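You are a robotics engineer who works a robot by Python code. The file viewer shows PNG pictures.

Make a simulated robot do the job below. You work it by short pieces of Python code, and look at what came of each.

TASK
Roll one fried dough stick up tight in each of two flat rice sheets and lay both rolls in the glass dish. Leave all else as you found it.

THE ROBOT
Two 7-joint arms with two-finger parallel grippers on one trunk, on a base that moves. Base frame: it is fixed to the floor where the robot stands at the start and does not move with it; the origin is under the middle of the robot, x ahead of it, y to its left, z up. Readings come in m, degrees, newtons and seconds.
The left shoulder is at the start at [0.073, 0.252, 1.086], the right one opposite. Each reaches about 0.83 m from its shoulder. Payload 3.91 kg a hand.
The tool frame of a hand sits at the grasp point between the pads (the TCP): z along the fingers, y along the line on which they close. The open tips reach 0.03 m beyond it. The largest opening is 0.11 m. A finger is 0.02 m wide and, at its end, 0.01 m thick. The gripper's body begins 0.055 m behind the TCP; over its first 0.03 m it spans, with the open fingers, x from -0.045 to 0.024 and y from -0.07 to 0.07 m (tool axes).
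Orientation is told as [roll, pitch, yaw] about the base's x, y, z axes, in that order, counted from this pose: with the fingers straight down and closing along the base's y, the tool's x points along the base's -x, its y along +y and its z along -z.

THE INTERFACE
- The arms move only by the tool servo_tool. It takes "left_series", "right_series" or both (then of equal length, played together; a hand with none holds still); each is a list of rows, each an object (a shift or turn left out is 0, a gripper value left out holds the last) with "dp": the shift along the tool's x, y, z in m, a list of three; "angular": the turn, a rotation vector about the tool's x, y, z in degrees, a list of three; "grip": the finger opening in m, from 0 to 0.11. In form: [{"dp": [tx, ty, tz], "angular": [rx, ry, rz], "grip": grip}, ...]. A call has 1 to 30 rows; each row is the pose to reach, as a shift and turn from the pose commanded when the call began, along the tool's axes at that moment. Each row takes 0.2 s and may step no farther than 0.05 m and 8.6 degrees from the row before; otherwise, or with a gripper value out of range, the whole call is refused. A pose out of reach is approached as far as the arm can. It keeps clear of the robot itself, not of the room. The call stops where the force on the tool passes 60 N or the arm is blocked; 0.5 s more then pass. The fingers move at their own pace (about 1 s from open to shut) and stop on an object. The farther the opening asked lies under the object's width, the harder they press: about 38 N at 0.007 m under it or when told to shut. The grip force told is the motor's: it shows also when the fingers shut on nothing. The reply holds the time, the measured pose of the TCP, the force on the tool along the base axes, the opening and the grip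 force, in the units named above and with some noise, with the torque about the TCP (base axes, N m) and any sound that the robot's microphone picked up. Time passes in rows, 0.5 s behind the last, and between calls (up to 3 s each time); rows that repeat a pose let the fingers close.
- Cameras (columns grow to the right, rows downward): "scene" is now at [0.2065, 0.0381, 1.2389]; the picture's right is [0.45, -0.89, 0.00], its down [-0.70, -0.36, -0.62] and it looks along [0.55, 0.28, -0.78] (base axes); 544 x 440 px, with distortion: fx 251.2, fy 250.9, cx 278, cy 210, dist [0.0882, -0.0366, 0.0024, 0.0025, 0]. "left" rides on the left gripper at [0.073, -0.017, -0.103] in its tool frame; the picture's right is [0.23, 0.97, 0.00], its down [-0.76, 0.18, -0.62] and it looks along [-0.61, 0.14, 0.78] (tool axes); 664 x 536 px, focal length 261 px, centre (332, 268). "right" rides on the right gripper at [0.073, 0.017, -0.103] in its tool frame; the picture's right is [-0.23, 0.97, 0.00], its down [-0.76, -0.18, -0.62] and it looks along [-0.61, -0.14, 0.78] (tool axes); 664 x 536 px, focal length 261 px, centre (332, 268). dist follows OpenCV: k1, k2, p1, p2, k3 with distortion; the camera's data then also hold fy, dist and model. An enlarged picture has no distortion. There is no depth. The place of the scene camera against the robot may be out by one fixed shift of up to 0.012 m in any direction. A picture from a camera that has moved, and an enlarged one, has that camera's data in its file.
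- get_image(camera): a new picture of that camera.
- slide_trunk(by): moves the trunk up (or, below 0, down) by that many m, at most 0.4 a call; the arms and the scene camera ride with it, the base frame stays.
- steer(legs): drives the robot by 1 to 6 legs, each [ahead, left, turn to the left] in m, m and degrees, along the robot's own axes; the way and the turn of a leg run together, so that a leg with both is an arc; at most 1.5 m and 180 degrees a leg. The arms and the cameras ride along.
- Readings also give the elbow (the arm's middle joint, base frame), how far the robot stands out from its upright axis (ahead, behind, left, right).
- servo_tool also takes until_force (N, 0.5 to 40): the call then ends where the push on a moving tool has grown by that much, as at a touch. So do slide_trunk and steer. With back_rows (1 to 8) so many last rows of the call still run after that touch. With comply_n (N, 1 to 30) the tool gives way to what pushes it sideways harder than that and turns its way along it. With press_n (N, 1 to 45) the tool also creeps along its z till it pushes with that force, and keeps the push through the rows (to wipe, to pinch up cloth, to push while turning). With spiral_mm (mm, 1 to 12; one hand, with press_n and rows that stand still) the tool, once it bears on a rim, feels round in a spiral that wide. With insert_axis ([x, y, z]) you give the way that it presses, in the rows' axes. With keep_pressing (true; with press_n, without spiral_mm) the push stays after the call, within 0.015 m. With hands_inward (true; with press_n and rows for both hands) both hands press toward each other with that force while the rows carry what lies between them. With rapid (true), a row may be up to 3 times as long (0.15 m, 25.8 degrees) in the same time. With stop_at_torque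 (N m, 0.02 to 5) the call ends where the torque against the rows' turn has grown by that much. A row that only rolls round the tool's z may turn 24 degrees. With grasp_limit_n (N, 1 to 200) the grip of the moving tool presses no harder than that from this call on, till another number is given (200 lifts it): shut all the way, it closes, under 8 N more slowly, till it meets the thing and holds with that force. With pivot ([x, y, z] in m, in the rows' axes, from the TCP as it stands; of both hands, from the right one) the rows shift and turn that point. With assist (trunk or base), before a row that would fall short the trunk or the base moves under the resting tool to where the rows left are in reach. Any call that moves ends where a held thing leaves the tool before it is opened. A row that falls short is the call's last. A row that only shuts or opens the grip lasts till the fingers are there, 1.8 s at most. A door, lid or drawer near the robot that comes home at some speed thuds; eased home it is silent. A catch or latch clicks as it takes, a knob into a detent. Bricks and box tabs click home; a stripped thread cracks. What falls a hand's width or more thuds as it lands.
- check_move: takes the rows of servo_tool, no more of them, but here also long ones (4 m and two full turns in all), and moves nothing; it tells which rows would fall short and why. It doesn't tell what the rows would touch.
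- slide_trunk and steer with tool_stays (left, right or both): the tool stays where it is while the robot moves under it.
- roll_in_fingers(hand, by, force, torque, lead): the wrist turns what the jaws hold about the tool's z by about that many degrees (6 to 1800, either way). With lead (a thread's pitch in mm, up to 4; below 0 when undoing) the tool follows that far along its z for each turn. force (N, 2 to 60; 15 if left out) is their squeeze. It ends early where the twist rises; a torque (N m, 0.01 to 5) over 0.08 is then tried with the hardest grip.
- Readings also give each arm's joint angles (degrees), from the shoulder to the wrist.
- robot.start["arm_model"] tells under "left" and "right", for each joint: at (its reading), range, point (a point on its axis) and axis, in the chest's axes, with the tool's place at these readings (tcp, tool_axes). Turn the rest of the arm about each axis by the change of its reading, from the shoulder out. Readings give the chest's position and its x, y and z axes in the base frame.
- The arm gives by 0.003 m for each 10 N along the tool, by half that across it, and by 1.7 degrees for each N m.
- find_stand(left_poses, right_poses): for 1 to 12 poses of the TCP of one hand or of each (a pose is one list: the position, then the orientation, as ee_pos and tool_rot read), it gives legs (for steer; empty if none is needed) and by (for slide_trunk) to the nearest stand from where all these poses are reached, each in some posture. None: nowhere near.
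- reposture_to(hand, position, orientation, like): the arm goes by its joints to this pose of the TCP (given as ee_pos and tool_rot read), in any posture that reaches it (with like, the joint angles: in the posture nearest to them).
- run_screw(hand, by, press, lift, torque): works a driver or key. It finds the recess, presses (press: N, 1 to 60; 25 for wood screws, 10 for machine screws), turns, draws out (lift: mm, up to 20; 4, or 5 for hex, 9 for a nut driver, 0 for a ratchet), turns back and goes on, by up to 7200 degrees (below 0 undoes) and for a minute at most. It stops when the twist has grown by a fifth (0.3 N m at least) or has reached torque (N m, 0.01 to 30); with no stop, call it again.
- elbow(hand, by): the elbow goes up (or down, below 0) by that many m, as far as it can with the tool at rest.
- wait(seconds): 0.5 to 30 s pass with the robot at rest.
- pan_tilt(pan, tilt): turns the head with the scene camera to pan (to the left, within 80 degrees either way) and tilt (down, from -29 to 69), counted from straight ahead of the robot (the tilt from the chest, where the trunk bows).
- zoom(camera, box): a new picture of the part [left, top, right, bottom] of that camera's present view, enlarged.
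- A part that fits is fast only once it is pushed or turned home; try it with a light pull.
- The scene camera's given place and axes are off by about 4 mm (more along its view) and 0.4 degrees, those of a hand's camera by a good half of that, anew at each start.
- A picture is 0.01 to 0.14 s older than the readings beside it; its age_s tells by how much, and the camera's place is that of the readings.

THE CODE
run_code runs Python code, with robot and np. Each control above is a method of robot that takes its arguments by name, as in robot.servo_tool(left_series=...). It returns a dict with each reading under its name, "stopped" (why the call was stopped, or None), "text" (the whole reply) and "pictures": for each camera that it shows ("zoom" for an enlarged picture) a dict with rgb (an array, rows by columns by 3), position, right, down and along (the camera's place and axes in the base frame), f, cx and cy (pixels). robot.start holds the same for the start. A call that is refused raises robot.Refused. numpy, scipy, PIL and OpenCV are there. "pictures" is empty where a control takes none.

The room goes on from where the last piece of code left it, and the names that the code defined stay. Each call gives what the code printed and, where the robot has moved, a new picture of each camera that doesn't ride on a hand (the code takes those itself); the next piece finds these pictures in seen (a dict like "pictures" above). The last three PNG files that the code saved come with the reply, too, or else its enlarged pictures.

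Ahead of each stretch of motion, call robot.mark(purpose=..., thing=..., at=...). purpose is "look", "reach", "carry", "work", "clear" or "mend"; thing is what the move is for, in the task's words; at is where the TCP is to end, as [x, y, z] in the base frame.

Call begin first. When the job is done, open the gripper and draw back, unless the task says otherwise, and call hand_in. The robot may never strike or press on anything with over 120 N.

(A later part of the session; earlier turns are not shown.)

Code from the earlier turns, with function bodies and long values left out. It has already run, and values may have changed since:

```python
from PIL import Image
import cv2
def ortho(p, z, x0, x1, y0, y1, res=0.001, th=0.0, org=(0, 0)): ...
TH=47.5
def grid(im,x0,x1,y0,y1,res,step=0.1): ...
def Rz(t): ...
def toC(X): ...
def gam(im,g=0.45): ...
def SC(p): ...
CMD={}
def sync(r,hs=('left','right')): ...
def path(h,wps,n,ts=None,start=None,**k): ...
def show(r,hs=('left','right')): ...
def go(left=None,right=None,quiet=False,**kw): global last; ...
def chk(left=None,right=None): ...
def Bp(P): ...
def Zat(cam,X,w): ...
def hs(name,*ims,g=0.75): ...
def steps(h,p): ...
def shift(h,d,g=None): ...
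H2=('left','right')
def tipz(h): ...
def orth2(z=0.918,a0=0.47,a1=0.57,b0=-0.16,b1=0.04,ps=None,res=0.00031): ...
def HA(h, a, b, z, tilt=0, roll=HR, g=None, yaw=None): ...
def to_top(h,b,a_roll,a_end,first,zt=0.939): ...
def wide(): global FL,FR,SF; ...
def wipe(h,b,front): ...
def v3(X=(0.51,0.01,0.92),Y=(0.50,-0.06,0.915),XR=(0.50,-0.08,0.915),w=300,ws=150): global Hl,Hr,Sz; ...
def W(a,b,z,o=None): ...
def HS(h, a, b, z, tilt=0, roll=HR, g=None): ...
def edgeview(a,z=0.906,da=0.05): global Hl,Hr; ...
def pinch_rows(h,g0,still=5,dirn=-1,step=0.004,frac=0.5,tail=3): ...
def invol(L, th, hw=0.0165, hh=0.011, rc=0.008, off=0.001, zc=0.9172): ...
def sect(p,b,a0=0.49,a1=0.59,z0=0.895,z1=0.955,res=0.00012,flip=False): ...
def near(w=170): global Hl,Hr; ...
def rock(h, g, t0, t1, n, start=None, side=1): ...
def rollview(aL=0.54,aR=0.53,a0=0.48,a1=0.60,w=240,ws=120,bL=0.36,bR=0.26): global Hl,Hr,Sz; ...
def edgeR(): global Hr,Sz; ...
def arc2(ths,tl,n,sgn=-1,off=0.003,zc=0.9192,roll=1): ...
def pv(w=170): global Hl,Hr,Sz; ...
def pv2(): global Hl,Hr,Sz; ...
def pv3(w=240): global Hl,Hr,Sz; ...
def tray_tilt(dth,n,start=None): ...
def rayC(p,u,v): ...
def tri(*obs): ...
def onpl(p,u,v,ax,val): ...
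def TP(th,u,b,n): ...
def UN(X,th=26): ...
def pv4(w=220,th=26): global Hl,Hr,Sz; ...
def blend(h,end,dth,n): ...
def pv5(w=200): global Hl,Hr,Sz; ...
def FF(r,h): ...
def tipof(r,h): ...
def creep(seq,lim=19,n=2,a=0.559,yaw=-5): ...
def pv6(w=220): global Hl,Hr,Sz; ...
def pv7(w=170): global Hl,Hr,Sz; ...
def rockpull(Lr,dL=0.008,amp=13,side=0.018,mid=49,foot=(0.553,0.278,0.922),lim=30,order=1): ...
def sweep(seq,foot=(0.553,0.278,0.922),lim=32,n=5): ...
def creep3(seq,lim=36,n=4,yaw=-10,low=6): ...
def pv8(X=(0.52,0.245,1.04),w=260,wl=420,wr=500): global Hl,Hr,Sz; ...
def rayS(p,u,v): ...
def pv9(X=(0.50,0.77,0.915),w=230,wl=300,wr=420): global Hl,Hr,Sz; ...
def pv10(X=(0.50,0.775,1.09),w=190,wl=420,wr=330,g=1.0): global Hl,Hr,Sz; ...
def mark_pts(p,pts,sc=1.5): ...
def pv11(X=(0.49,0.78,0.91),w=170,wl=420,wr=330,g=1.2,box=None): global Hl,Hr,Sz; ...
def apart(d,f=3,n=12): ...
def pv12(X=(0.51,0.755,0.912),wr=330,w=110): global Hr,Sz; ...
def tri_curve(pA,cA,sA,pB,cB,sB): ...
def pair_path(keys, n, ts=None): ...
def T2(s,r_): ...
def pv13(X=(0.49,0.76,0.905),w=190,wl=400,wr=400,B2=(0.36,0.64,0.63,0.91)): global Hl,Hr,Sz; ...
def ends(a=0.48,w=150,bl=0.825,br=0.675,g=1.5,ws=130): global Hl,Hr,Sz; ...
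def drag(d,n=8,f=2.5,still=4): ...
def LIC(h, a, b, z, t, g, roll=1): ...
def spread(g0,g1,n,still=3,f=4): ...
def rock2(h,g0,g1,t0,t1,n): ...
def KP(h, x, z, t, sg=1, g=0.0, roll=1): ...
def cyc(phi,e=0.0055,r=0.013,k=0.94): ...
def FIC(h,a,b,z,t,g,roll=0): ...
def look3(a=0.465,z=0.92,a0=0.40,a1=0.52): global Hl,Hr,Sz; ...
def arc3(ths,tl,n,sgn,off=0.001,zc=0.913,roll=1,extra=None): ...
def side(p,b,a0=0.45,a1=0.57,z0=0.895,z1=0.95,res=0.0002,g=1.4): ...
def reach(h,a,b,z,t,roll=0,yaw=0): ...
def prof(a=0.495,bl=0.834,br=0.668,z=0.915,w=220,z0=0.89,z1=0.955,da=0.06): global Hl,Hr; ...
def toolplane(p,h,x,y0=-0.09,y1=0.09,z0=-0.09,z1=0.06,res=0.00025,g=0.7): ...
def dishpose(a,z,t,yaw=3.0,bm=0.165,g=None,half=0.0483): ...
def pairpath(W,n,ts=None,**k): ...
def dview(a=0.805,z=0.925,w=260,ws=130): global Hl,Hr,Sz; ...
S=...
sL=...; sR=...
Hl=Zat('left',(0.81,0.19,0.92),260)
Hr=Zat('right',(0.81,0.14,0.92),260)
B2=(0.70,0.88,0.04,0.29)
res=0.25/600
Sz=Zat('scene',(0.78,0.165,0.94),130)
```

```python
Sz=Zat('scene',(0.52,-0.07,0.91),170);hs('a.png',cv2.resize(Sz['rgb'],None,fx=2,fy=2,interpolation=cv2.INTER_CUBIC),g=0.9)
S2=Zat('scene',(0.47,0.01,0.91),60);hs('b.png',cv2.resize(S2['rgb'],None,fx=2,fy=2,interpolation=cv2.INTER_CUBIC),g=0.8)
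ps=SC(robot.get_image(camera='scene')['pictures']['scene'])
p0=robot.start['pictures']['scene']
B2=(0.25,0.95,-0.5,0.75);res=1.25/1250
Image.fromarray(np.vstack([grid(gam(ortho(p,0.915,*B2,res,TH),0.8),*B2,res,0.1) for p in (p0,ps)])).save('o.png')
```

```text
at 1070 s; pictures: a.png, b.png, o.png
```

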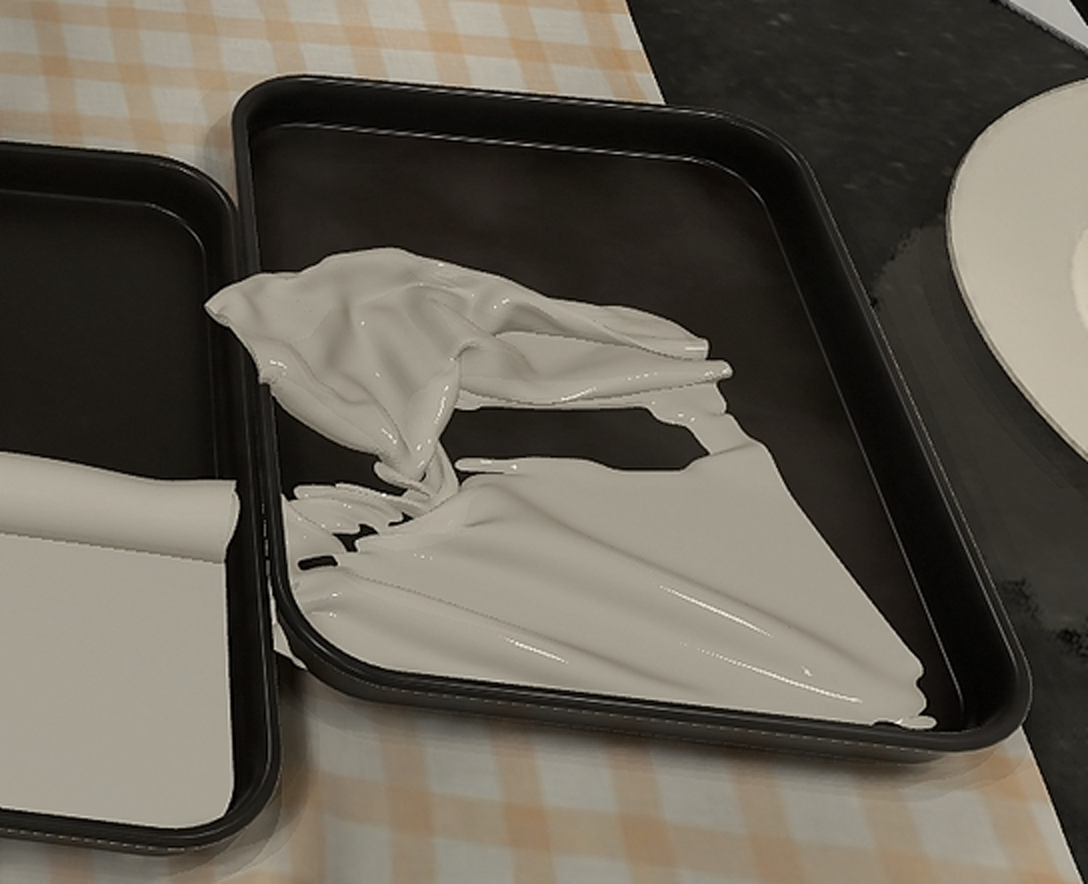

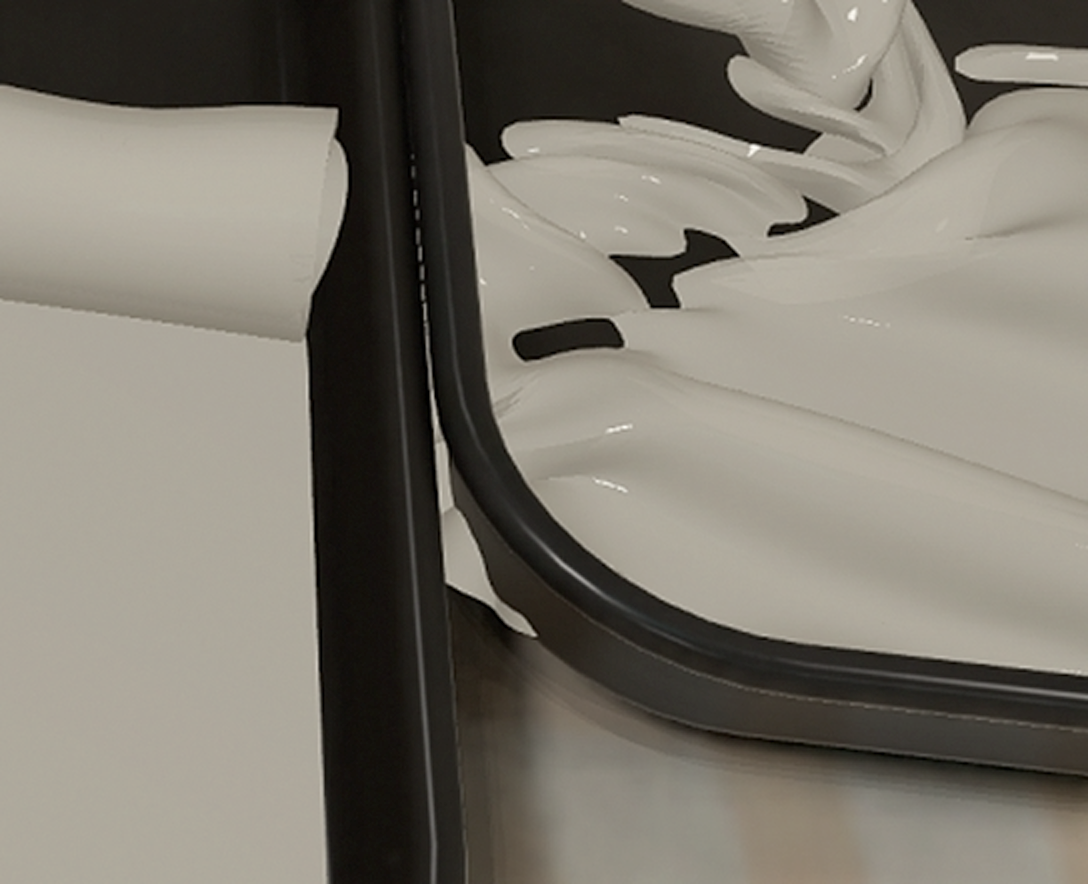

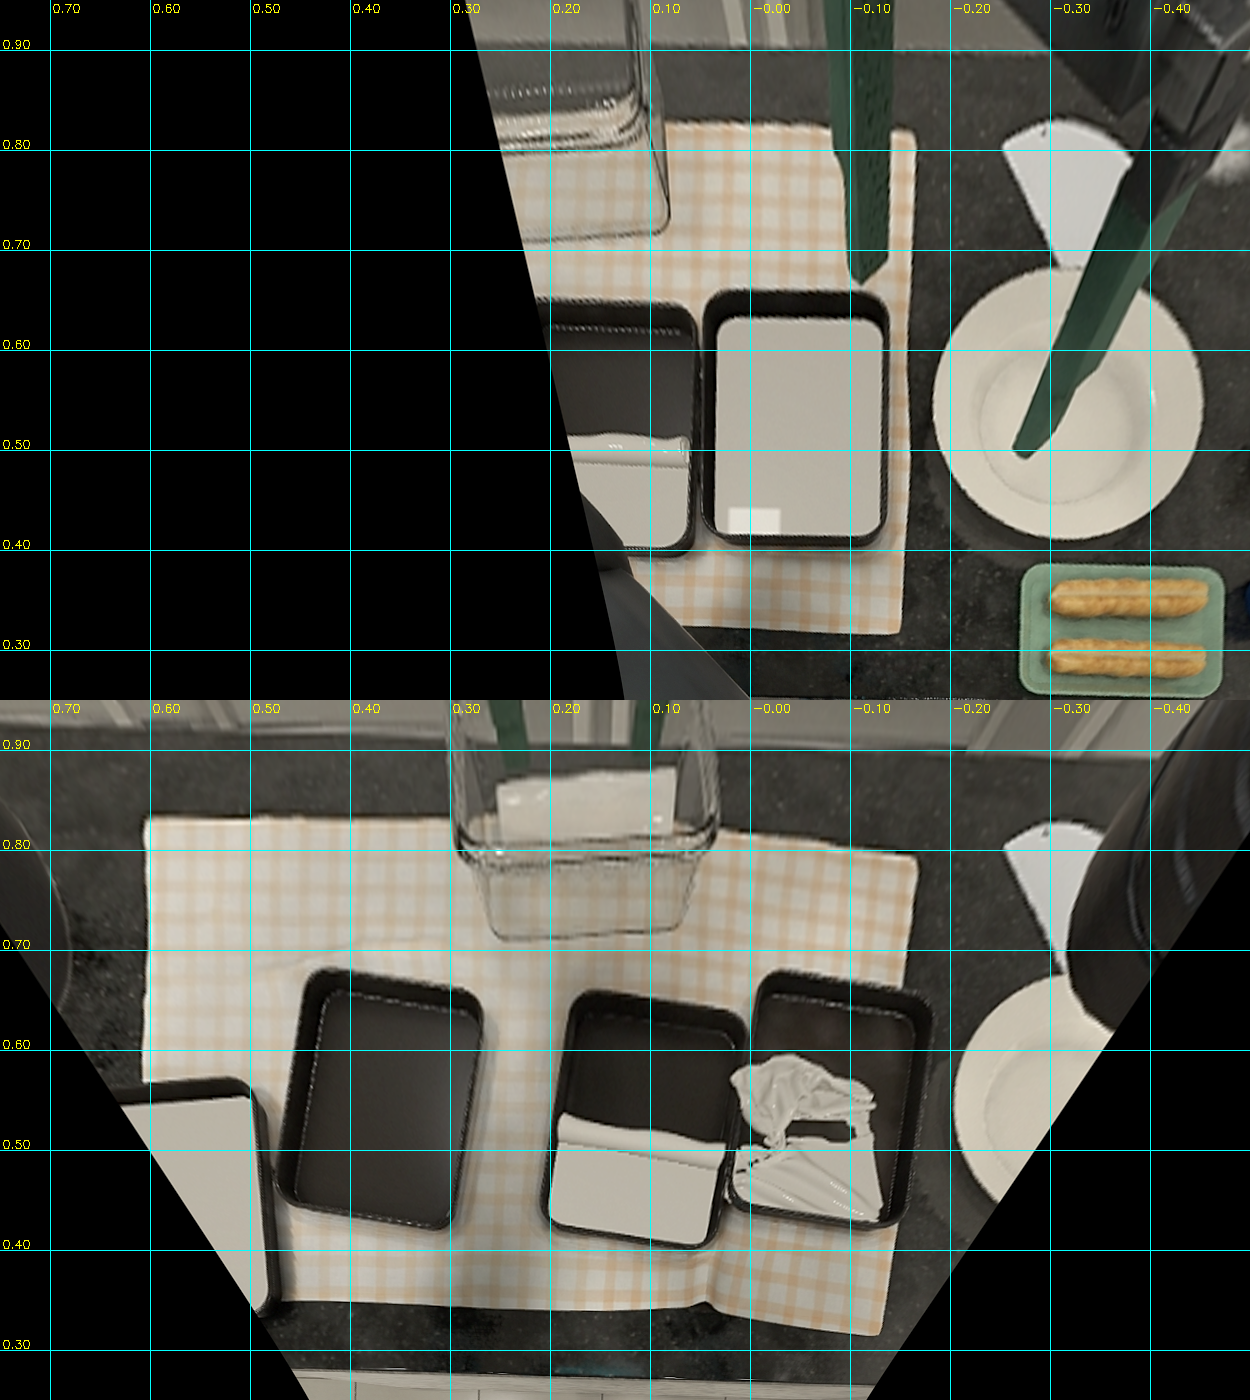

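```python
A=Zat('scene',(0.55,0.37,0.915),200);Bq=Zat('scene',(0.54,0.02,0.915),270)
B2=(0.38,0.72,0.23,0.53);B3=(0.38,0.72,-0.25,0.23);res=0.0005
Image.fromarray(np.hstack([grid(gam(ortho(A,0.919,*B2,res,TH),0.7),*B2,res,0.02),grid(gam(ortho(Bq,0.919,*B3,res,TH),0.7),*B3,res,0.02)])).save('o.png')
```

```text
at 1070 s; pictures: o.png
```

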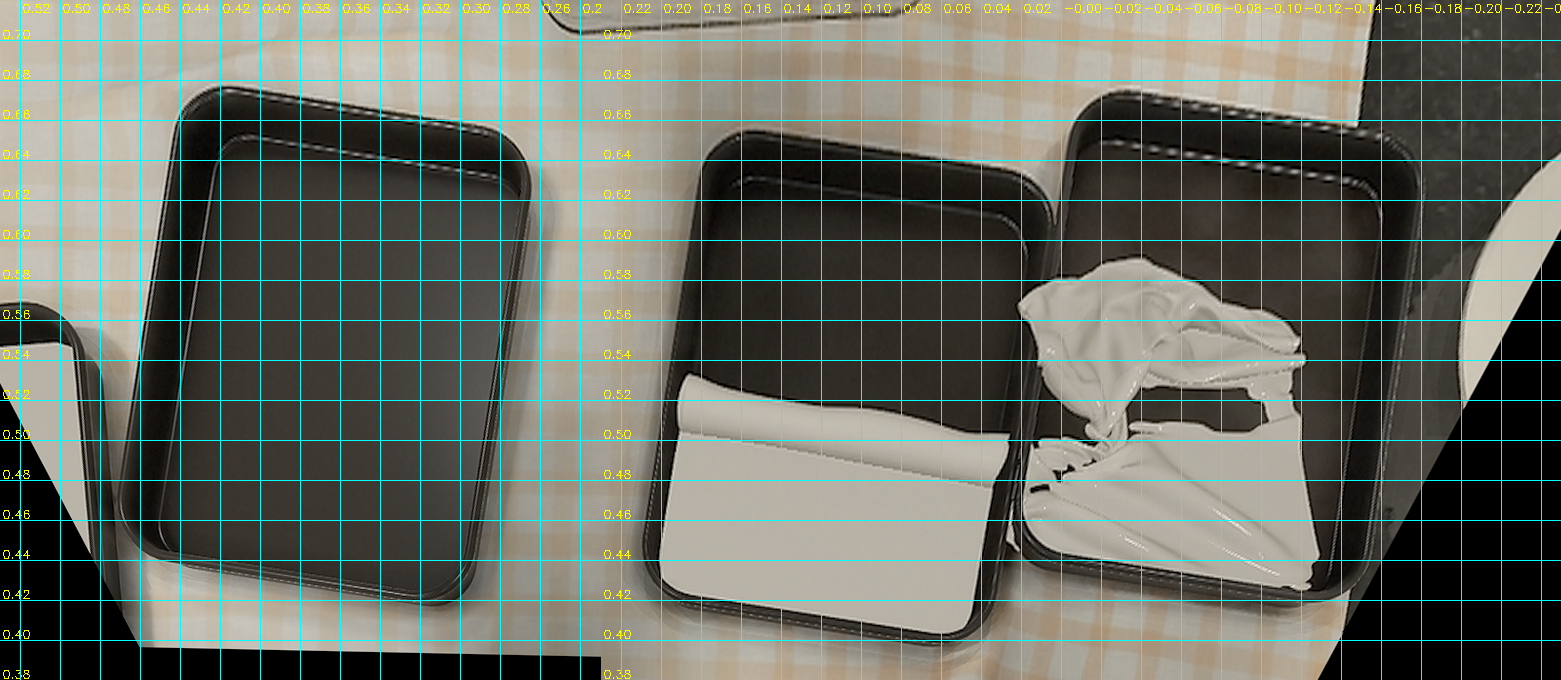

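```python
sL=path('left',[HA('left',0.64,0.265,1.005,tilt=-12,roll=2,yaw=-4,g=0.07),HA('left',0.520,0.311,0.96,tilt=-1,roll=0,yaw=-9,g=0.08),HA('left',0.505,0.313,0.925,tilt=0,roll=0,yaw=-9,g=0.08),HA('left',0.505,0.312,0.911,tilt=0,roll=0,yaw=-9,g=0.08)],16)
sR=path('right',[HA('right',0.69,0.04,1.008,tilt=-14,roll=2,yaw=-2,g=0.025),HA('right',0.634,-0.026,0.965,tilt=-3,roll=0,yaw=-6,g=0.006),HA('right',0.628,-0.032,0.93,tilt=0,roll=0,yaw=-6,g=0.004),HA('right',0.628,-0.031,0.9135,tilt=0,roll=0,yaw=-6,g=0.004)],16)
print(steps('left',sL),steps('right',sR));chk(left=sL,right=sR)
robot.mark(purpose='mend',thing='trays that I shifted earlier',at=Bp([0.505,0.312,0.941]))
r=go(left=sL,right=sR)
pl=robot.get_image(camera='left')['pictures']['left']
pr=robot.get_image(camera='right')['pictures']['right']
hs('a.png',pl,pr)
```

```text
(np.float64(0.02959573563180812), np.float64(2.95022085195285)) (np.float64(0.02468846049072465), np.float64(3.077864364487904))
every row is in reach
t 1073.7 stopped: None ["left joints allow a turn about the tool's z of: [140.0, -200.0]", "right joints allow a turn about the tool's z of: [220.0, -130.0]", 'stops so far: 2, the hardest at 82 N']
  left P [0.506  0.3087 0.9432] tip [0.5059 0.3086 0.9132] z [-0.0008 -0.0052 -1.    ] F [ 0.1 -0.2 -0.4] T [-0.   -0.01  0.03] gap 0.0803 0.1 q [ 130.   36. -100.  106.   98.  -84.  -29.]
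  right P [ 0.6276 -0.0316  0.9434] tip [ 0.6277 -0.0316  0.9134] z [ 0.0016 -0.0019 -1.    ] F [ 1.2 -0.5  0.1] T [0.04 0.03 0.01] gap 0.0051 0.1 q [ 137.   26. -117.   74.  111.  -77.  -43.]
at 1074 s; pictures: scene, a.png
```

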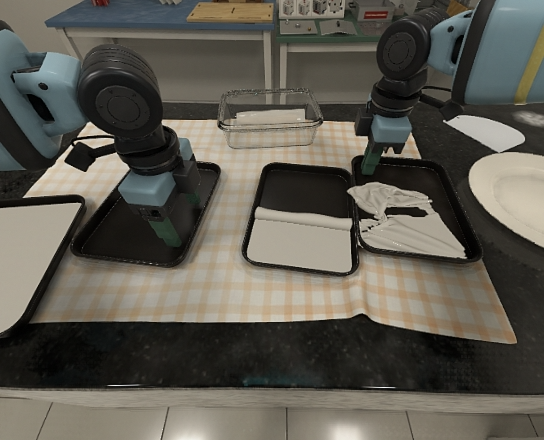

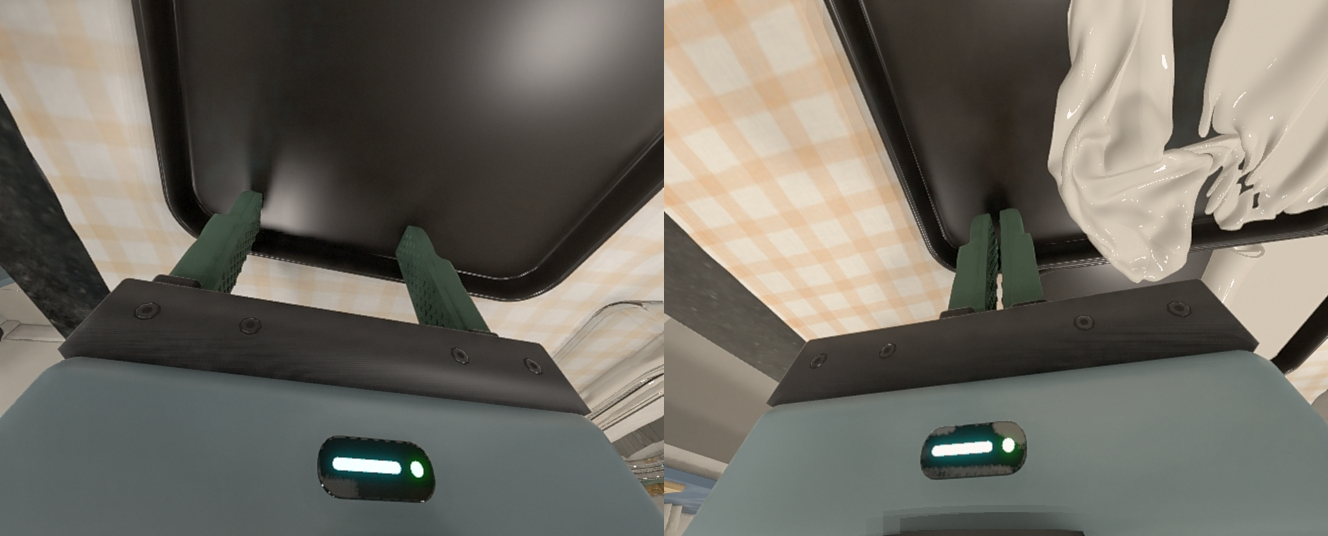

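```python
sL=path('left',[HA('left',0.5033,0.3032,0.909,tilt=0,roll=0,yaw=-9),HA('left',0.487,0.2485,0.909,tilt=0,roll=0,yaw=-1.8)],16)
sR=path('right',[HA('right',0.627,-0.020,0.9115,tilt=0,roll=0,yaw=-6),HA('right',0.616,0.012,0.9115,tilt=0,roll=0,yaw=-2)],16)
robot.mark(purpose='mend',thing='trays back to their places',at=Bp([0.487,0.2485,0.939]))
r=go(left=sL,right=sR,until_force=6)
ps=SC(robot.get_image(camera='scene')['pictures']['scene'])
Bq=Zat('scene',(0.54,0.13,0.915),440)
B3=(0.30,0.74,-0.25,0.53);res=0.0006
Image.fromarray(grid(gam(ortho(Bq,0.919,*B3,res,TH),0.7),*B3,res,0.02)).save('o.png')
```

```text
t 1077.4 stopped: None ["left joints allow a turn about the tool's z of: [150.0, -190.0]", "right joints allow a turn about the tool's z of: [220.0, -130.0]", 'stops so far: 2, the hardest at 82 N']
  left P [0.4887 0.2481 0.9384] tip [0.4886 0.2481 0.9084] z [-0.0017  0.0001 -1.    ] F [0.7 0.1 0. ] T [ 0.01 -0.01 -0.03] gap 0.08 0.1 q [ 131.   27. -100.  105.   99.  -83.  -14.]
  right P [0.6161 0.0105 0.9402] tip [0.616  0.0104 0.9102] z [-0.0036 -0.0016 -1.    ] F [ 0.5 -1.9  0.4] T [-0.02 -0.01  0.02] gap 0.0051 0.2 q [ 138.   22. -118.   75.  112.  -76.  -42.]
at 1077 s; pictures: scene, o.png
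```

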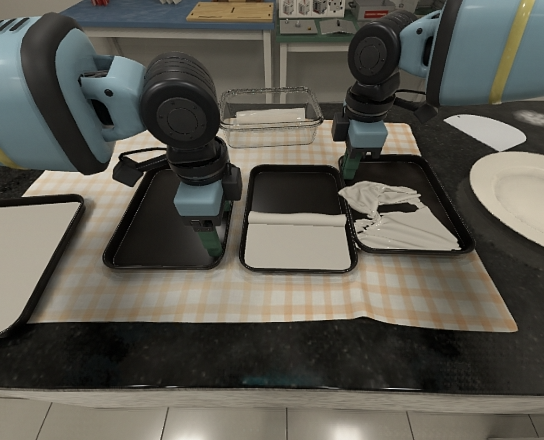

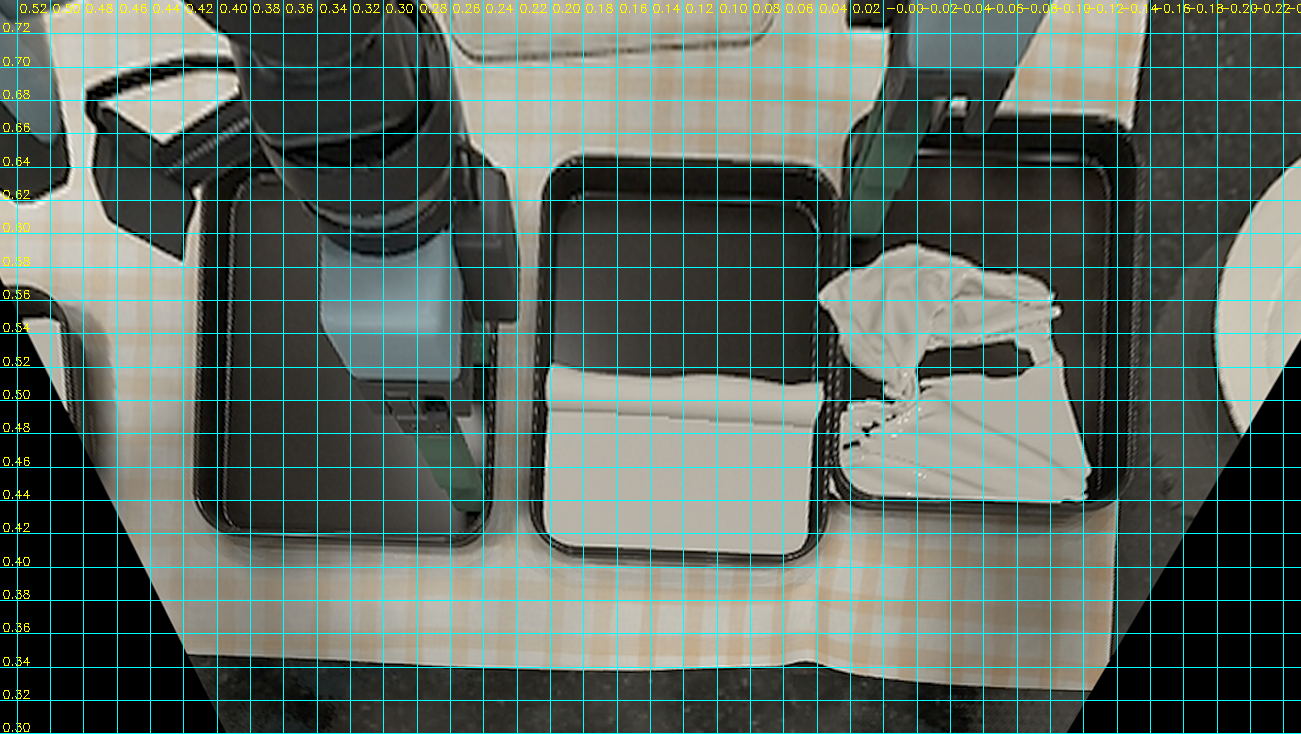

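```python
sL=path('left',[HA('left',0.489,0.254,0.925,tilt=0,roll=0,yaw=-1.8,g=0.078),HA('left',0.50,0.25,0.98,tilt=0,roll=1,yaw=0,g=0.06),HA('left',0.515,0.225,1.01,tilt=0,roll=2,yaw=3,g=0.04)],22)
sR=path('right',[HA('right',0.617,0.004,0.93,tilt=0,roll=0,yaw=-2,g=0.005),HA('right',0.595,-0.03,0.995,tilt=0,roll=0,yaw=-2,g=0.015),HA('right',0.43,-0.25,1.02,tilt=0,roll=0,yaw=-2,g=0.04),HA('right',0.300,-0.378,0.985,tilt=0,roll=0,yaw=-1.8,g=0.047)],22)
print(steps('left',sL),steps('right',sR));chk(left=sL,right=sR)
robot.mark(purpose='reach',thing='second fried dough stick',at=Bp([0.300,-0.378,0.941]))
r=go(left=sL,right=sR)
pr=robot.get_image(camera='right')['pictures']['right']
hs('a.png',pr)
B2=(0.22,0.42,-0.52,-0.24);res=0.0004
Image.fromarray(grid(gam(ortho(pr,0.918,*B2,res,TH),0.8),*B2,res,0.02)).save('o.png')
```

```text
(np.float64(0.007536688782297964), np.float64(0.5312355439881413)) (np.float64(0.0389222348435237), np.float64(0.038582002308152))
every row is in reach
t 1082.5 stopped: None ["left joints allow a turn about the tool's z of: [160.0, -210.0]", "right joints allow a turn about the tool's z of: [250.0, -90.0]", 'stops so far: 2, the hardest at 82 N']
  left P [0.515  0.2247 1.0397] tip [0.5149 0.2237 1.0097] z [-0.0016 -0.0333 -0.9994] F [0.9 0.6 0.1] T [-0.01 -0.01  0.02] gap 0.0413 0.1 q [138.  22. -94.  94. 108. -90. -15.]
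  right P [ 0.3009 -0.3795  1.0155] tip [ 0.3009 -0.3795  0.9855] z [-0.     -0.0017 -1.    ] F [-0.3  0.7  0.4] T [ 0.    0.   -0.02] gap 0.0465 0.1 q [ 144.  106.  -90.  118.   95. -113.  -76.]
at 1083 s; pictures: scene, a.png, o.png
```

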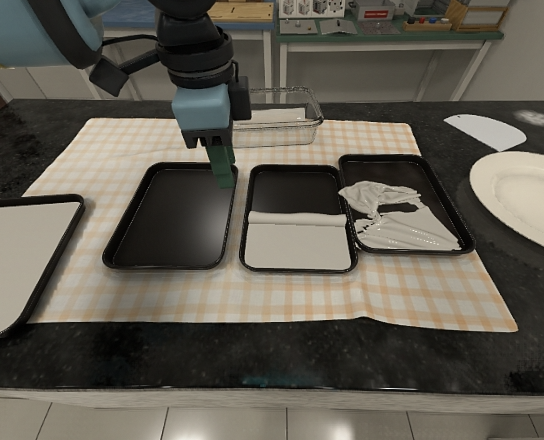

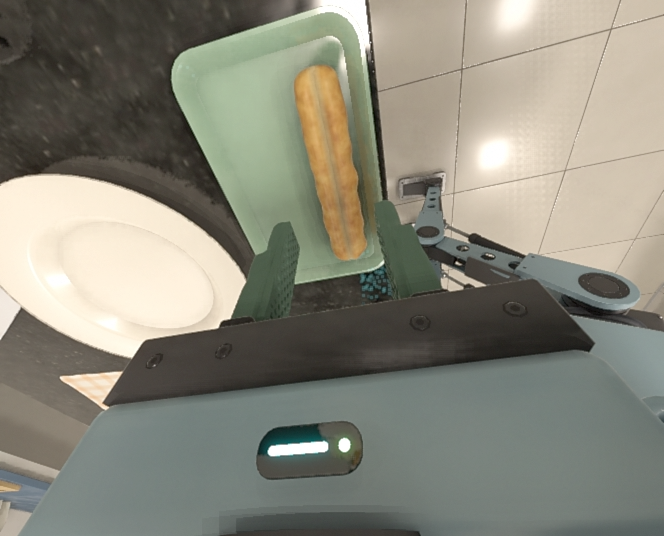

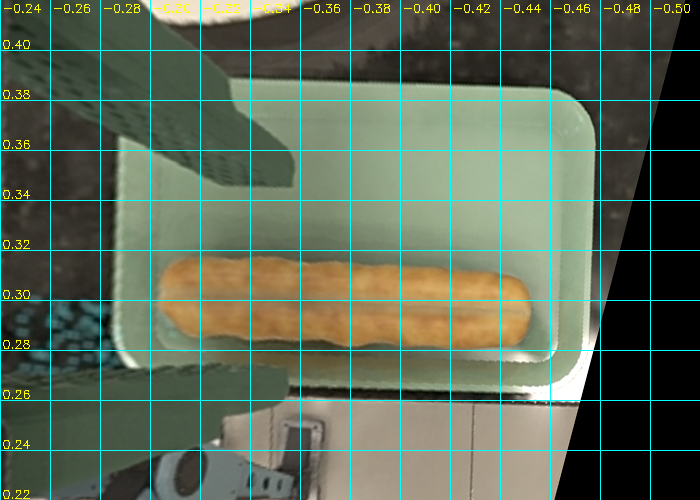

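```python
Hr=Zat('right',(0.31,-0.385,0.915),330)
hs('a.png',cv2.resize(Hr['rgb'],None,fx=1.6,fy=1.6,interpolation=cv2.INTER_CUBIC),g=1.5)
Image.fromarray(np.hstack([grid(gam(ortho(Hr,z,*B2,res,TH),1.6),*B2,res,0.02) for z in (0.905,0.918)])).save('o.png')
print(toC(Hr['position']))
```

```text
[ 0.2828 -0.4515  1.1177]
at 1083 s; pictures: a.png, o.png
```

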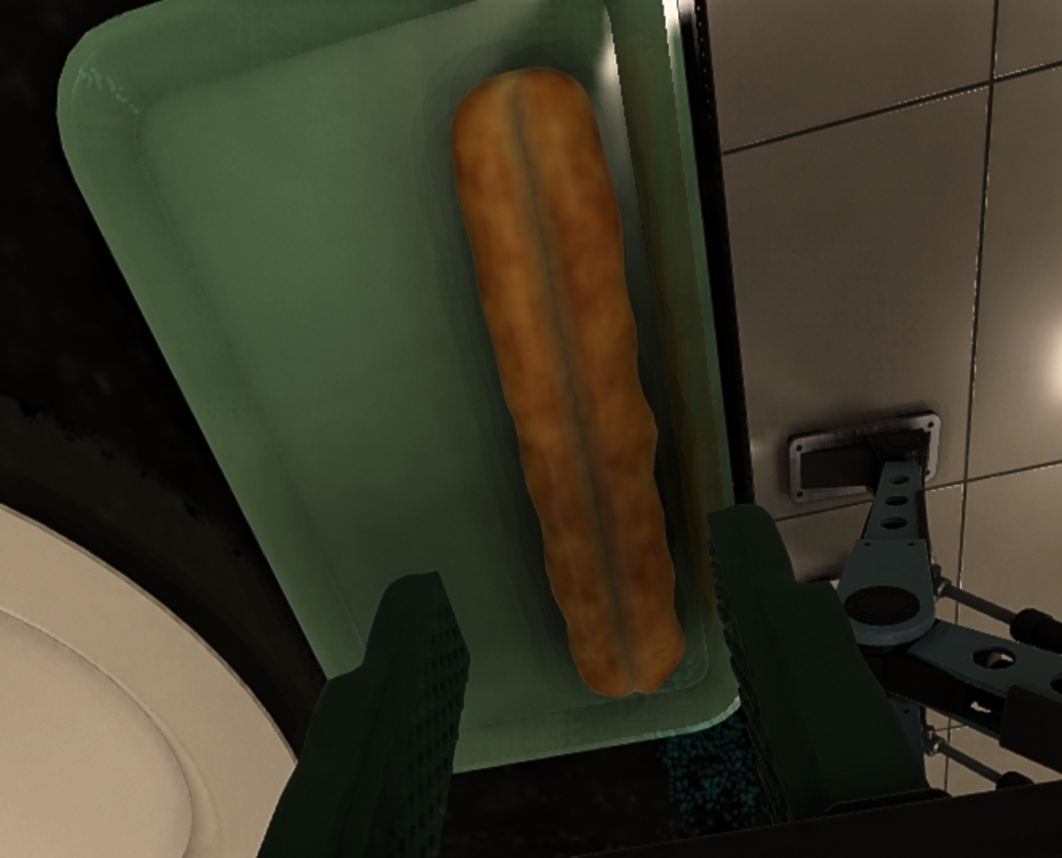

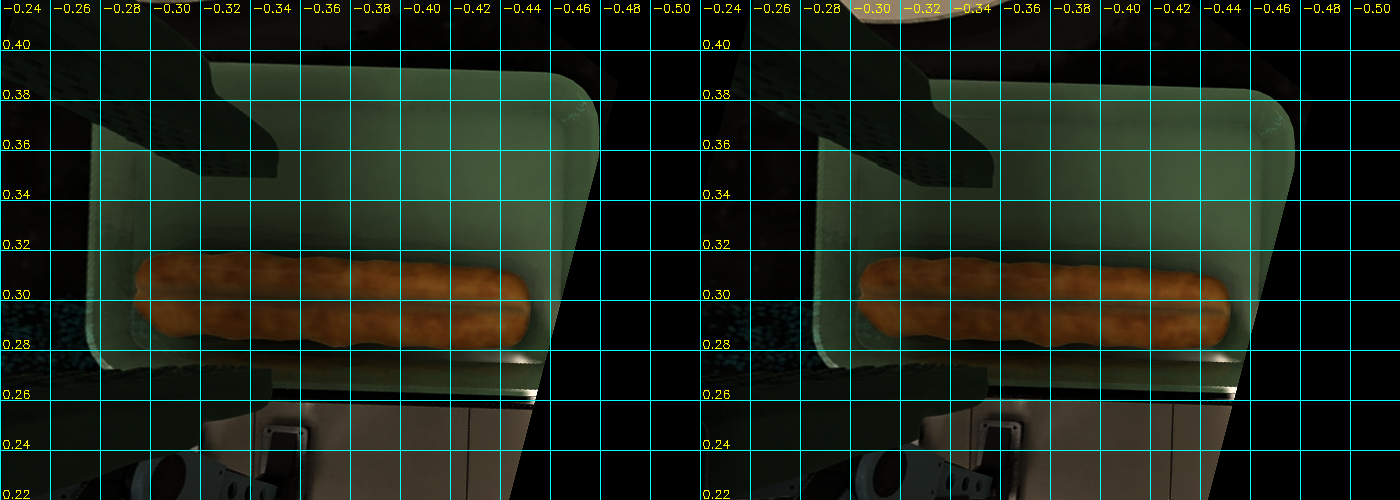

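```python
sR=path('right',[HA('right',0.2992,-0.377,0.945,tilt=0,roll=0,yaw=-2,g=0.039),HA('right',0.2992,-0.377,0.931,tilt=0,roll=0,yaw=-2,g=0.039)],5)
r=go(right=sR)
Hr=Zat('right',(0.30,-0.38,0.92),260)
hs('a.png',Hr,g=1.0)
B2=(0.25,0.35,-0.46,-0.30);res=0.0002
Image.fromarray(grid(gam(ortho(Hr,0.916,*B2,res,TH),1.0),*B2,res,0.01)).save('o.png')
```

```text
t 1084.1 stopped: None ["right joints allow a turn about the tool's z of: [240.0, -90.0]", 'stops so far: 2, the hardest at 82 N']
  right P [ 0.2998 -0.3773  0.9618] tip [ 0.2997 -0.3773  0.9318] z [-0.0017  0.0001 -1.    ] F [-0.9 -0.4 -0.1] T [0.04 0.04 0.01] gap 0.0407 0.0 q [ 139.  110.  -96.  121.   91. -104.  -76.]
at 1084 s; pictures: scene, a.png, o.png
```

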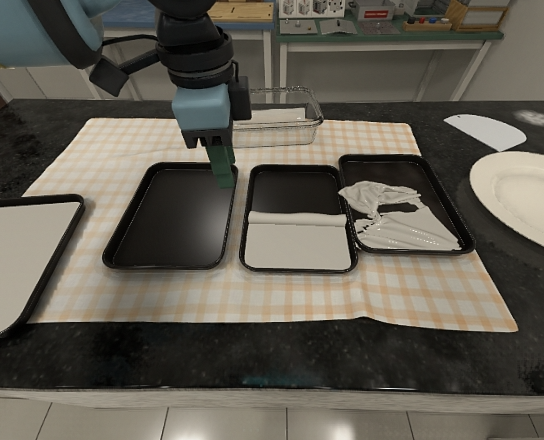

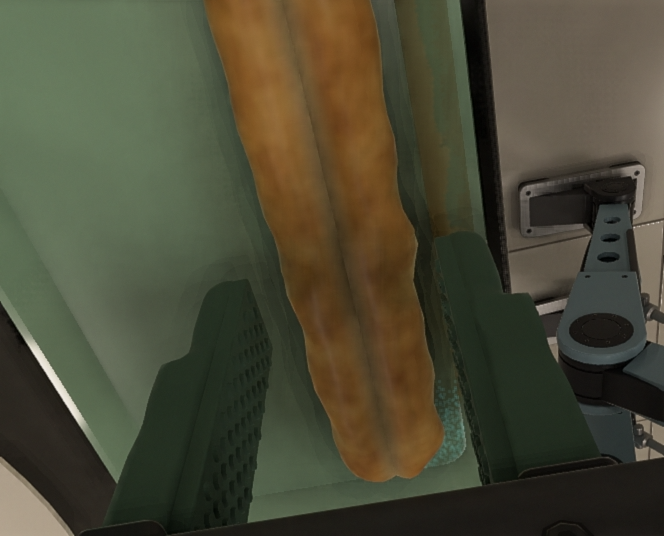

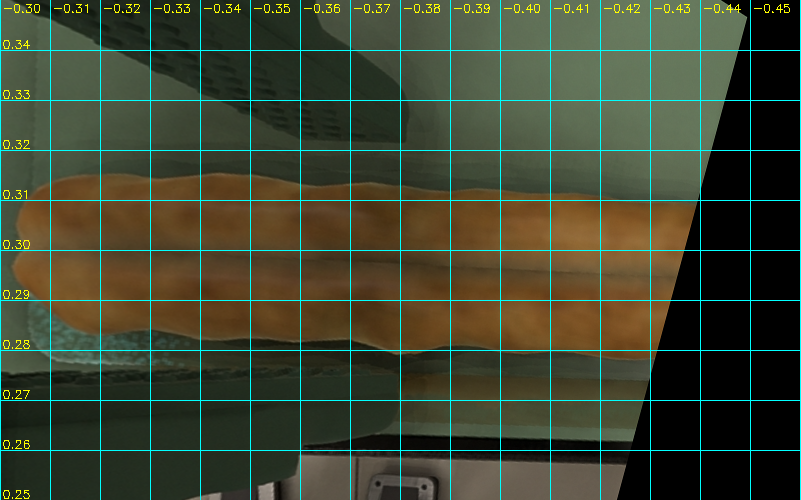

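```python
sR=path('right',[HA('right',0.2997,-0.377,0.9115,tilt=0,roll=0,yaw=-2)],5)
r=go(right=sR,until_force=2.5)
P,R,_=CMD['right']
r=go(right=[(P+np.array([0,0,0.0005]),R,0.0)],grasp_limit_n=5)
Hr=Zat('right',(0.30,-0.38,0.92),300)
hs('a.png',Hr,g=1.0)
```

```text
t 1085.8 stopped: None ["right joints allow a turn about the tool's z of: [240.0, -90.0]", 'stops so far: 2, the hardest at 82 N']
  right P [ 0.3011 -0.3784  0.94  ] tip [ 0.301  -0.3784  0.91  ] z [-0.0017  0.0001 -1.    ] F [-1.   0.7 -0.1] T [ 0.03 -0.04  0.01] gap 0.0406 0.1 q [ 137.  110.  -98.  121.   89. -100.  -77.]
t 1087.1 stopped: None ["right joints allow a turn about the tool's z of: [250.0, -90.0]", 'stops so far: 2, the hardest at 82 N']
  right P [ 0.3009 -0.3786  0.9405] tip [ 0.3009 -0.3786  0.9105] z [-0.0017  0.0001 -1.    ] F [ 0.4  0.1 -1. ] T [ 0.03 -0.   -0.01] gap 0.0305 4.0 q [ 137.  110.  -98.  121.   89. -100.  -77.]
at 1087 s; pictures: scene, a.png
```

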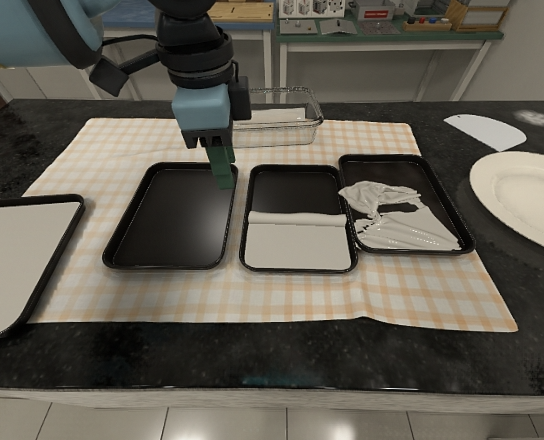

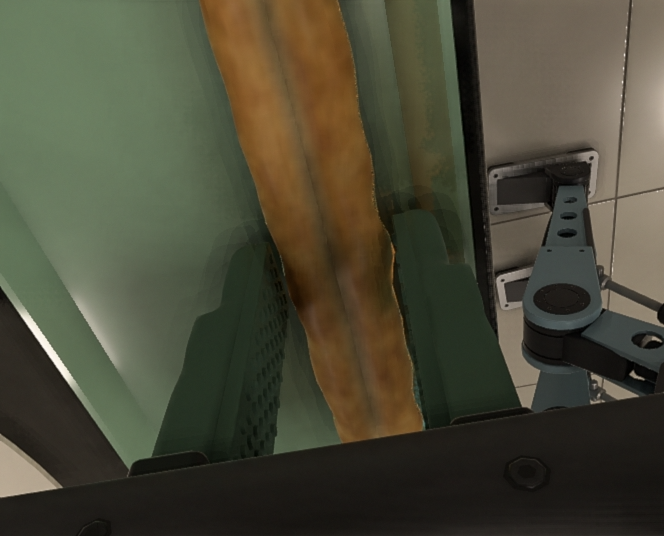

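```python
sR=path('right',[HA('right',0.303,-0.377,0.95,tilt=0,roll=0,yaw=-2),HA('right',0.36,-0.30,1.0,tilt=0,roll=0,yaw=-2),HA('right',0.49,-0.085,1.0,tilt=0,roll=0,yaw=-1)],16)
print(steps('right',sR));chk(right=sR)
robot.mark(purpose='carry',thing='second fried dough stick',at=Bp([0.496,0.32,1.03]))
r=go(right=sR)
assert r['right_finger_gap']>0.025
r=robot.steer(legs=[[-0.004,0.405,0.8]]);last=r;sync(r);show(r)
print([l for l in r['text'].split('\n') if l.startswith(('robot x'))])
pl=robot.get_image(camera='left')['pictures']['left']
pr=robot.get_image(camera='right')['pictures']['right']
hs('a.png',pl,pr)
Sz=Zat('scene',(0.46,0.57,0.91),300)
B2=(0.28,0.62,0.44,0.72);res=0.0005
Image.fromarray(np.hstack([grid(gam(ortho(p,0.906,*B2,res,TH),0.8),*B2,res,0.02) for p in (pl,Sz)])).save('o.png')
```

```text
(np.float64(0.039898412665274816), np.float64(0.17684497897694337))
every row is in reach
t 1090.8 stopped: None ["right joints allow a turn about the tool's z of: [210.0, -140.0]", 'stops so far: 2, the hardest at 82 N']
  right P [ 0.4913 -0.0863  1.031 ] tip [ 0.4913 -0.0861  1.001 ] z [ 0.0001  0.0052 -1.    ] F [ 0.2  0.2 -0.1] T [-0.02 -0.01 -0.01] gap 0.0304 3.9 q [134.  51. -90. 108. 103. -98. -31.]
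t 1095.0 stopped: None ['stops so far: 2, the hardest at 82 N']
  left P [0.5109 0.6336 1.0406] tip [0.5109 0.6325 1.0106] z [ 0.0007 -0.0349 -0.9994] F [ 0.7 -0.6  0.1] T [-0.02  0.01  0.  ] gap 0.0407 0.0 q [138.  22. -94.  94. 108. -90. -15.]
  right P [0.4899 0.3227 1.0301] tip [0.4899 0.3229 1.0001] z [ 0.      0.0052 -1.    ] F [ 0.3 -1.7  0.2] T [0.01 0.01 0.01] gap 0.0304 3.6 q [134.  51. -90. 108. 103. -98. -31.]
['robot x, y, heading: [-0.4079, 0.3939, 47.7]']
at 1095 s; pictures: scene, a.png, o.png
```

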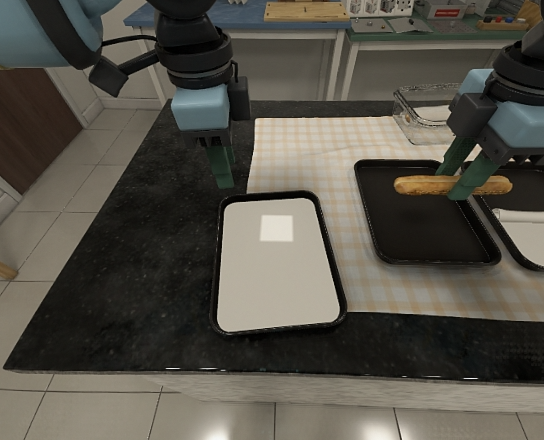

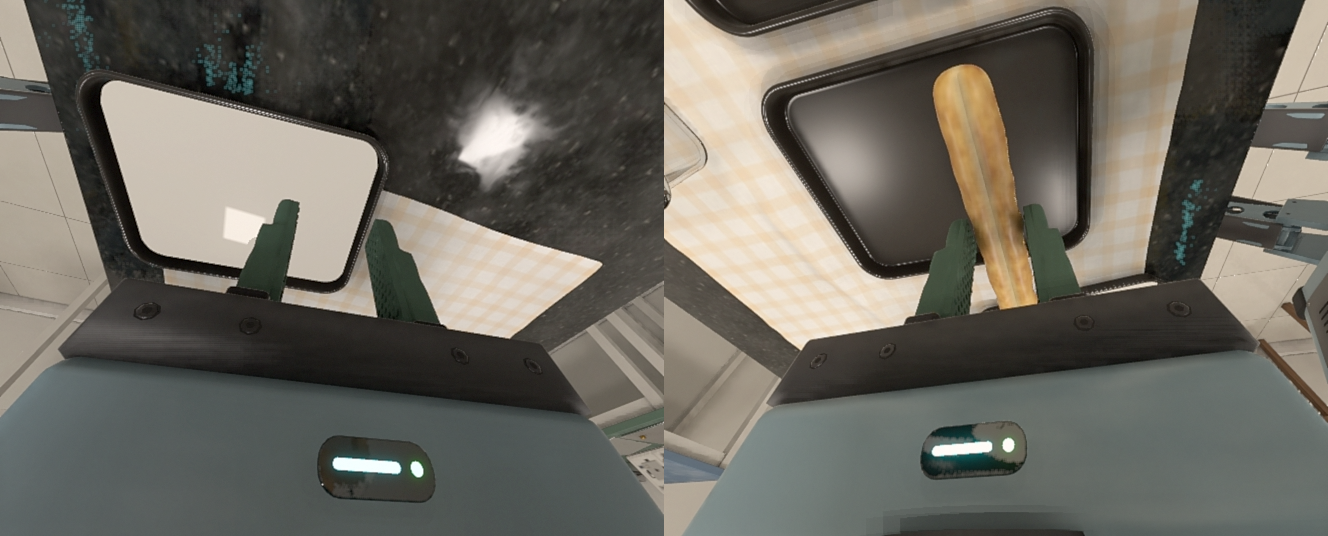

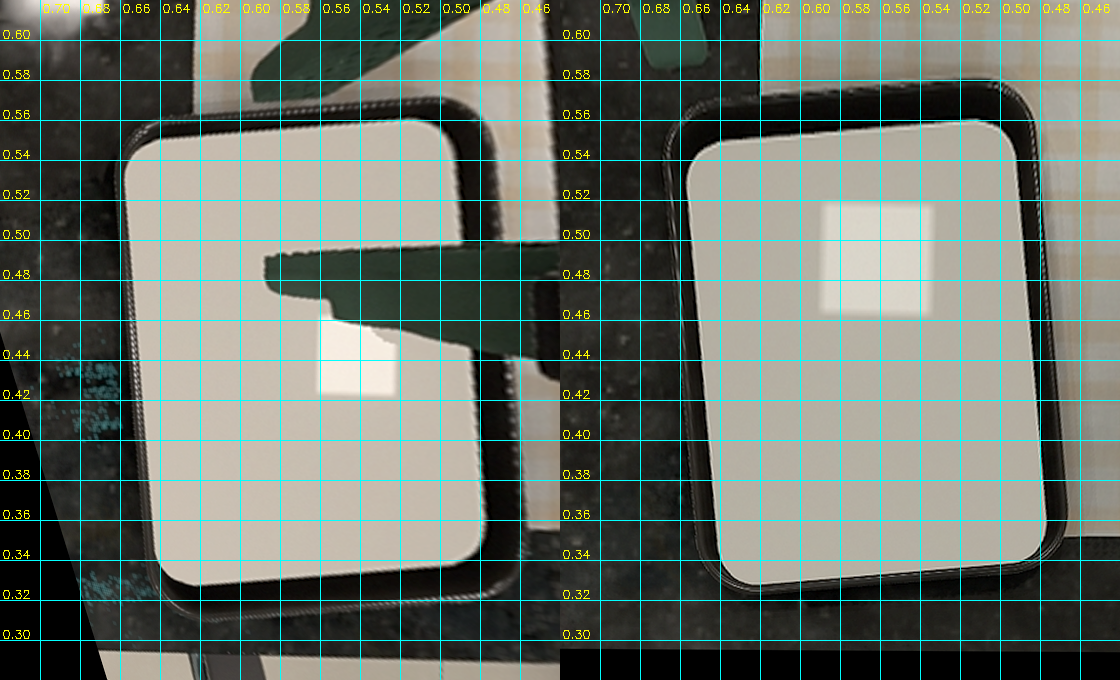

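```python
YAW=4.8
C4=np.array([0.4445,0.567])
def T4(da,db): return C4+(Rz(YAW)@np.array([da,db,0]))[:2]
PL={'left':T4(0.111-0.0315,0.054),'right':T4(0.111-0.0315,-0.054)};print(PL)
robot.mark(purpose='carry',thing='second fried dough stick, set down while both hands move the sheet',at=Bp([0.49,0.333,0.942]))
sR=path('right',[HA('right',0.49,0.333,0.93,tilt=0,roll=0,yaw=-1),HA('right',0.49,0.333,0.9145,tilt=0,roll=0,yaw=-1)],7)
sL=path('left',[HA('left',*PL['left'],0.95,tilt=0,roll=0.5,g=0.036)],7)
r=go(left=sL,right=sR)
r=go(right=[shift('right',[0,0,-0.001*i]) for i in (1,2,3)],until_force=1.5)
pr=robot.get_image(camera='right')['pictures']['right'];hs('a.png',pr)
```

```text
{'left': array([0.5192, 0.6275]), 'right': array([0.5282, 0.5198])}
t 1097.3 stopped: None ["left joints allow a turn about the tool's z of: [160.0, -210.0]", "right joints allow a turn about the tool's z of: [200.0, -140.0]", 'stops so far: 2, the hardest at 82 N']
  left P [0.5181 0.627  0.9796] tip [0.5181 0.6267 0.9496] z [-0.0026 -0.0107 -0.9999] F [-0.  -0.4 -0.2] T [-0.01  0.   -0.03] gap 0.0407 0.0 q [133.  21. -98.  94. 103. -86. -14.]
  right P [0.4922 0.3322 0.9462] tip [0.4923 0.3323 0.9162] z [ 0.0053  0.0052 -1.    ] F [-0.5  0.1  4.8] T [-0.01 -0.01 -0.02] gap 0.0304 4.0 q [127.  51. -95. 112.  95. -89. -29.]
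t 1098.3 stopped: stopped in row 2 (right hand): the force on the tool changed by as much as was asked; the commanded pose now lies on the row's line, as far along as the tool got ["right joints allow a turn about the tool's z of: [200.0, -140.0]", 'stops so far: 2, the hardest at 82 N', "stopped in row 2 (right hand): the force on the tool changed by as much as was asked; the commanded pose now lies on the row's line, as far along as the tool got"]
  right P [0.492  0.3323 0.9458] tip [0.4921 0.3324 0.9158] z [ 0.0018  0.0035 -1.    ] F [ 0.2  0.6 -0.3] T [-0.01  0.01 -0.02] gap 0.0304 4.1 q [127.  51. -94. 111.  95. -89. -29.]
at 1098 s; pictures: scene, a.png
```

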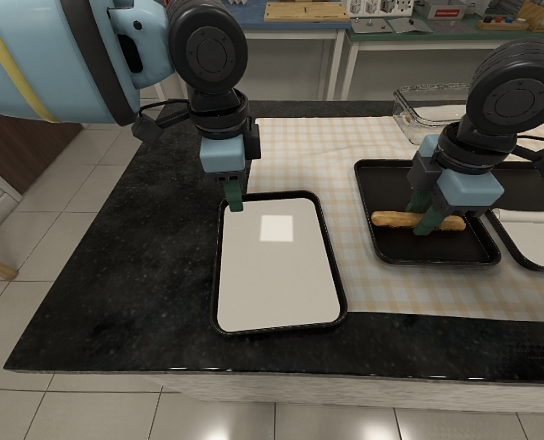

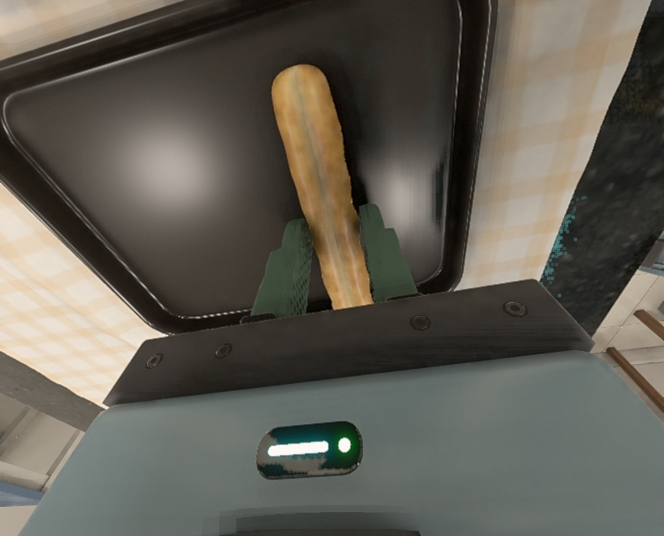

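```python
P,R,_=CMD['right']
op=[(P,R,0.036),(P,R,0.043),(P+np.array([0,0,0.002]),R,0.043)]
pth=path('right',[HA('right',0.493,0.336,0.945,tilt=0,roll=0,yaw=-1,g=0.043),HA('right',0.51,0.42,0.965,tilt=0,roll=0.5,yaw=2,g=0.043),HA('right',0.527,0.512,0.945,tilt=0,roll=0.5,g=0.043),HA('right',*PL['right'],0.918,tilt=0,roll=0.5,g=0.043)],14,start=op[-1])
sR=op+[(p,q,(0.036 if i>=6 else None)) for i,(p,q,g) in enumerate(pth)]
sL=[(CMD['left'][0],CMD['left'][1],None)]*11+path('left',[HA('left',*PL['left'],0.918,tilt=0,roll=0.5)],6)
sL[11]=(sL[11][0],sL[11][1],0.036)
print(steps('right',sR));chk(left=sL,right=sR)
robot.mark(purpose='reach',thing='second rice sheet',at=Bp([0.524,0.574,0.938]))
r=go(left=sL,right=sR)
Hl=Zat('left',(0.53,0.625,0.91),300);Hr=Zat('right',(0.535,0.52,0.91),300);hs('a.png',Hl,Hr,g=1.0)
B2=(0.48,0.59,0.47,0.68);res=0.00035
Image.fromarray(np.hstack([grid(gam(ortho(p,0.906,*B2,res,TH),0.9),*B2,res,0.01) for p in (Hl,Hr)])).save('o.png')
```

```text
(np.float64(0.02877747160752233), np.float64(1.06596891906568))
every row is in reach
t 1102.0 stopped: None ["left joints allow a turn about the tool's z of: [160.0, -150.0]", "right joints allow a turn about the tool's z of: [150.0, -150.0]", 'stops so far: 2, the hardest at 82 N']
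  left P [0.5177 0.6276 0.9476] tip [0.5176 0.6273 0.9176] z [-0.0026 -0.0107 -0.9999] F [-0.  -0.3  0.5] T [ 0.01  0.01 -0.01] gap 0.0368 0.1 q [130.  21. -99.  95. 100. -84. -13.]
  right P [0.5274 0.5186 0.9476] tip [0.5271 0.5187 0.9176] z [-0.0071  0.0012 -1.    ] F [-1.3  0.6  0. ] T [-0.01 -0.01  0.01] gap 0.0363 0.1 q [126.  19. -94.  91.  97. -89. -23.]
at 1102 s; pictures: scene, a.png, o.png
```

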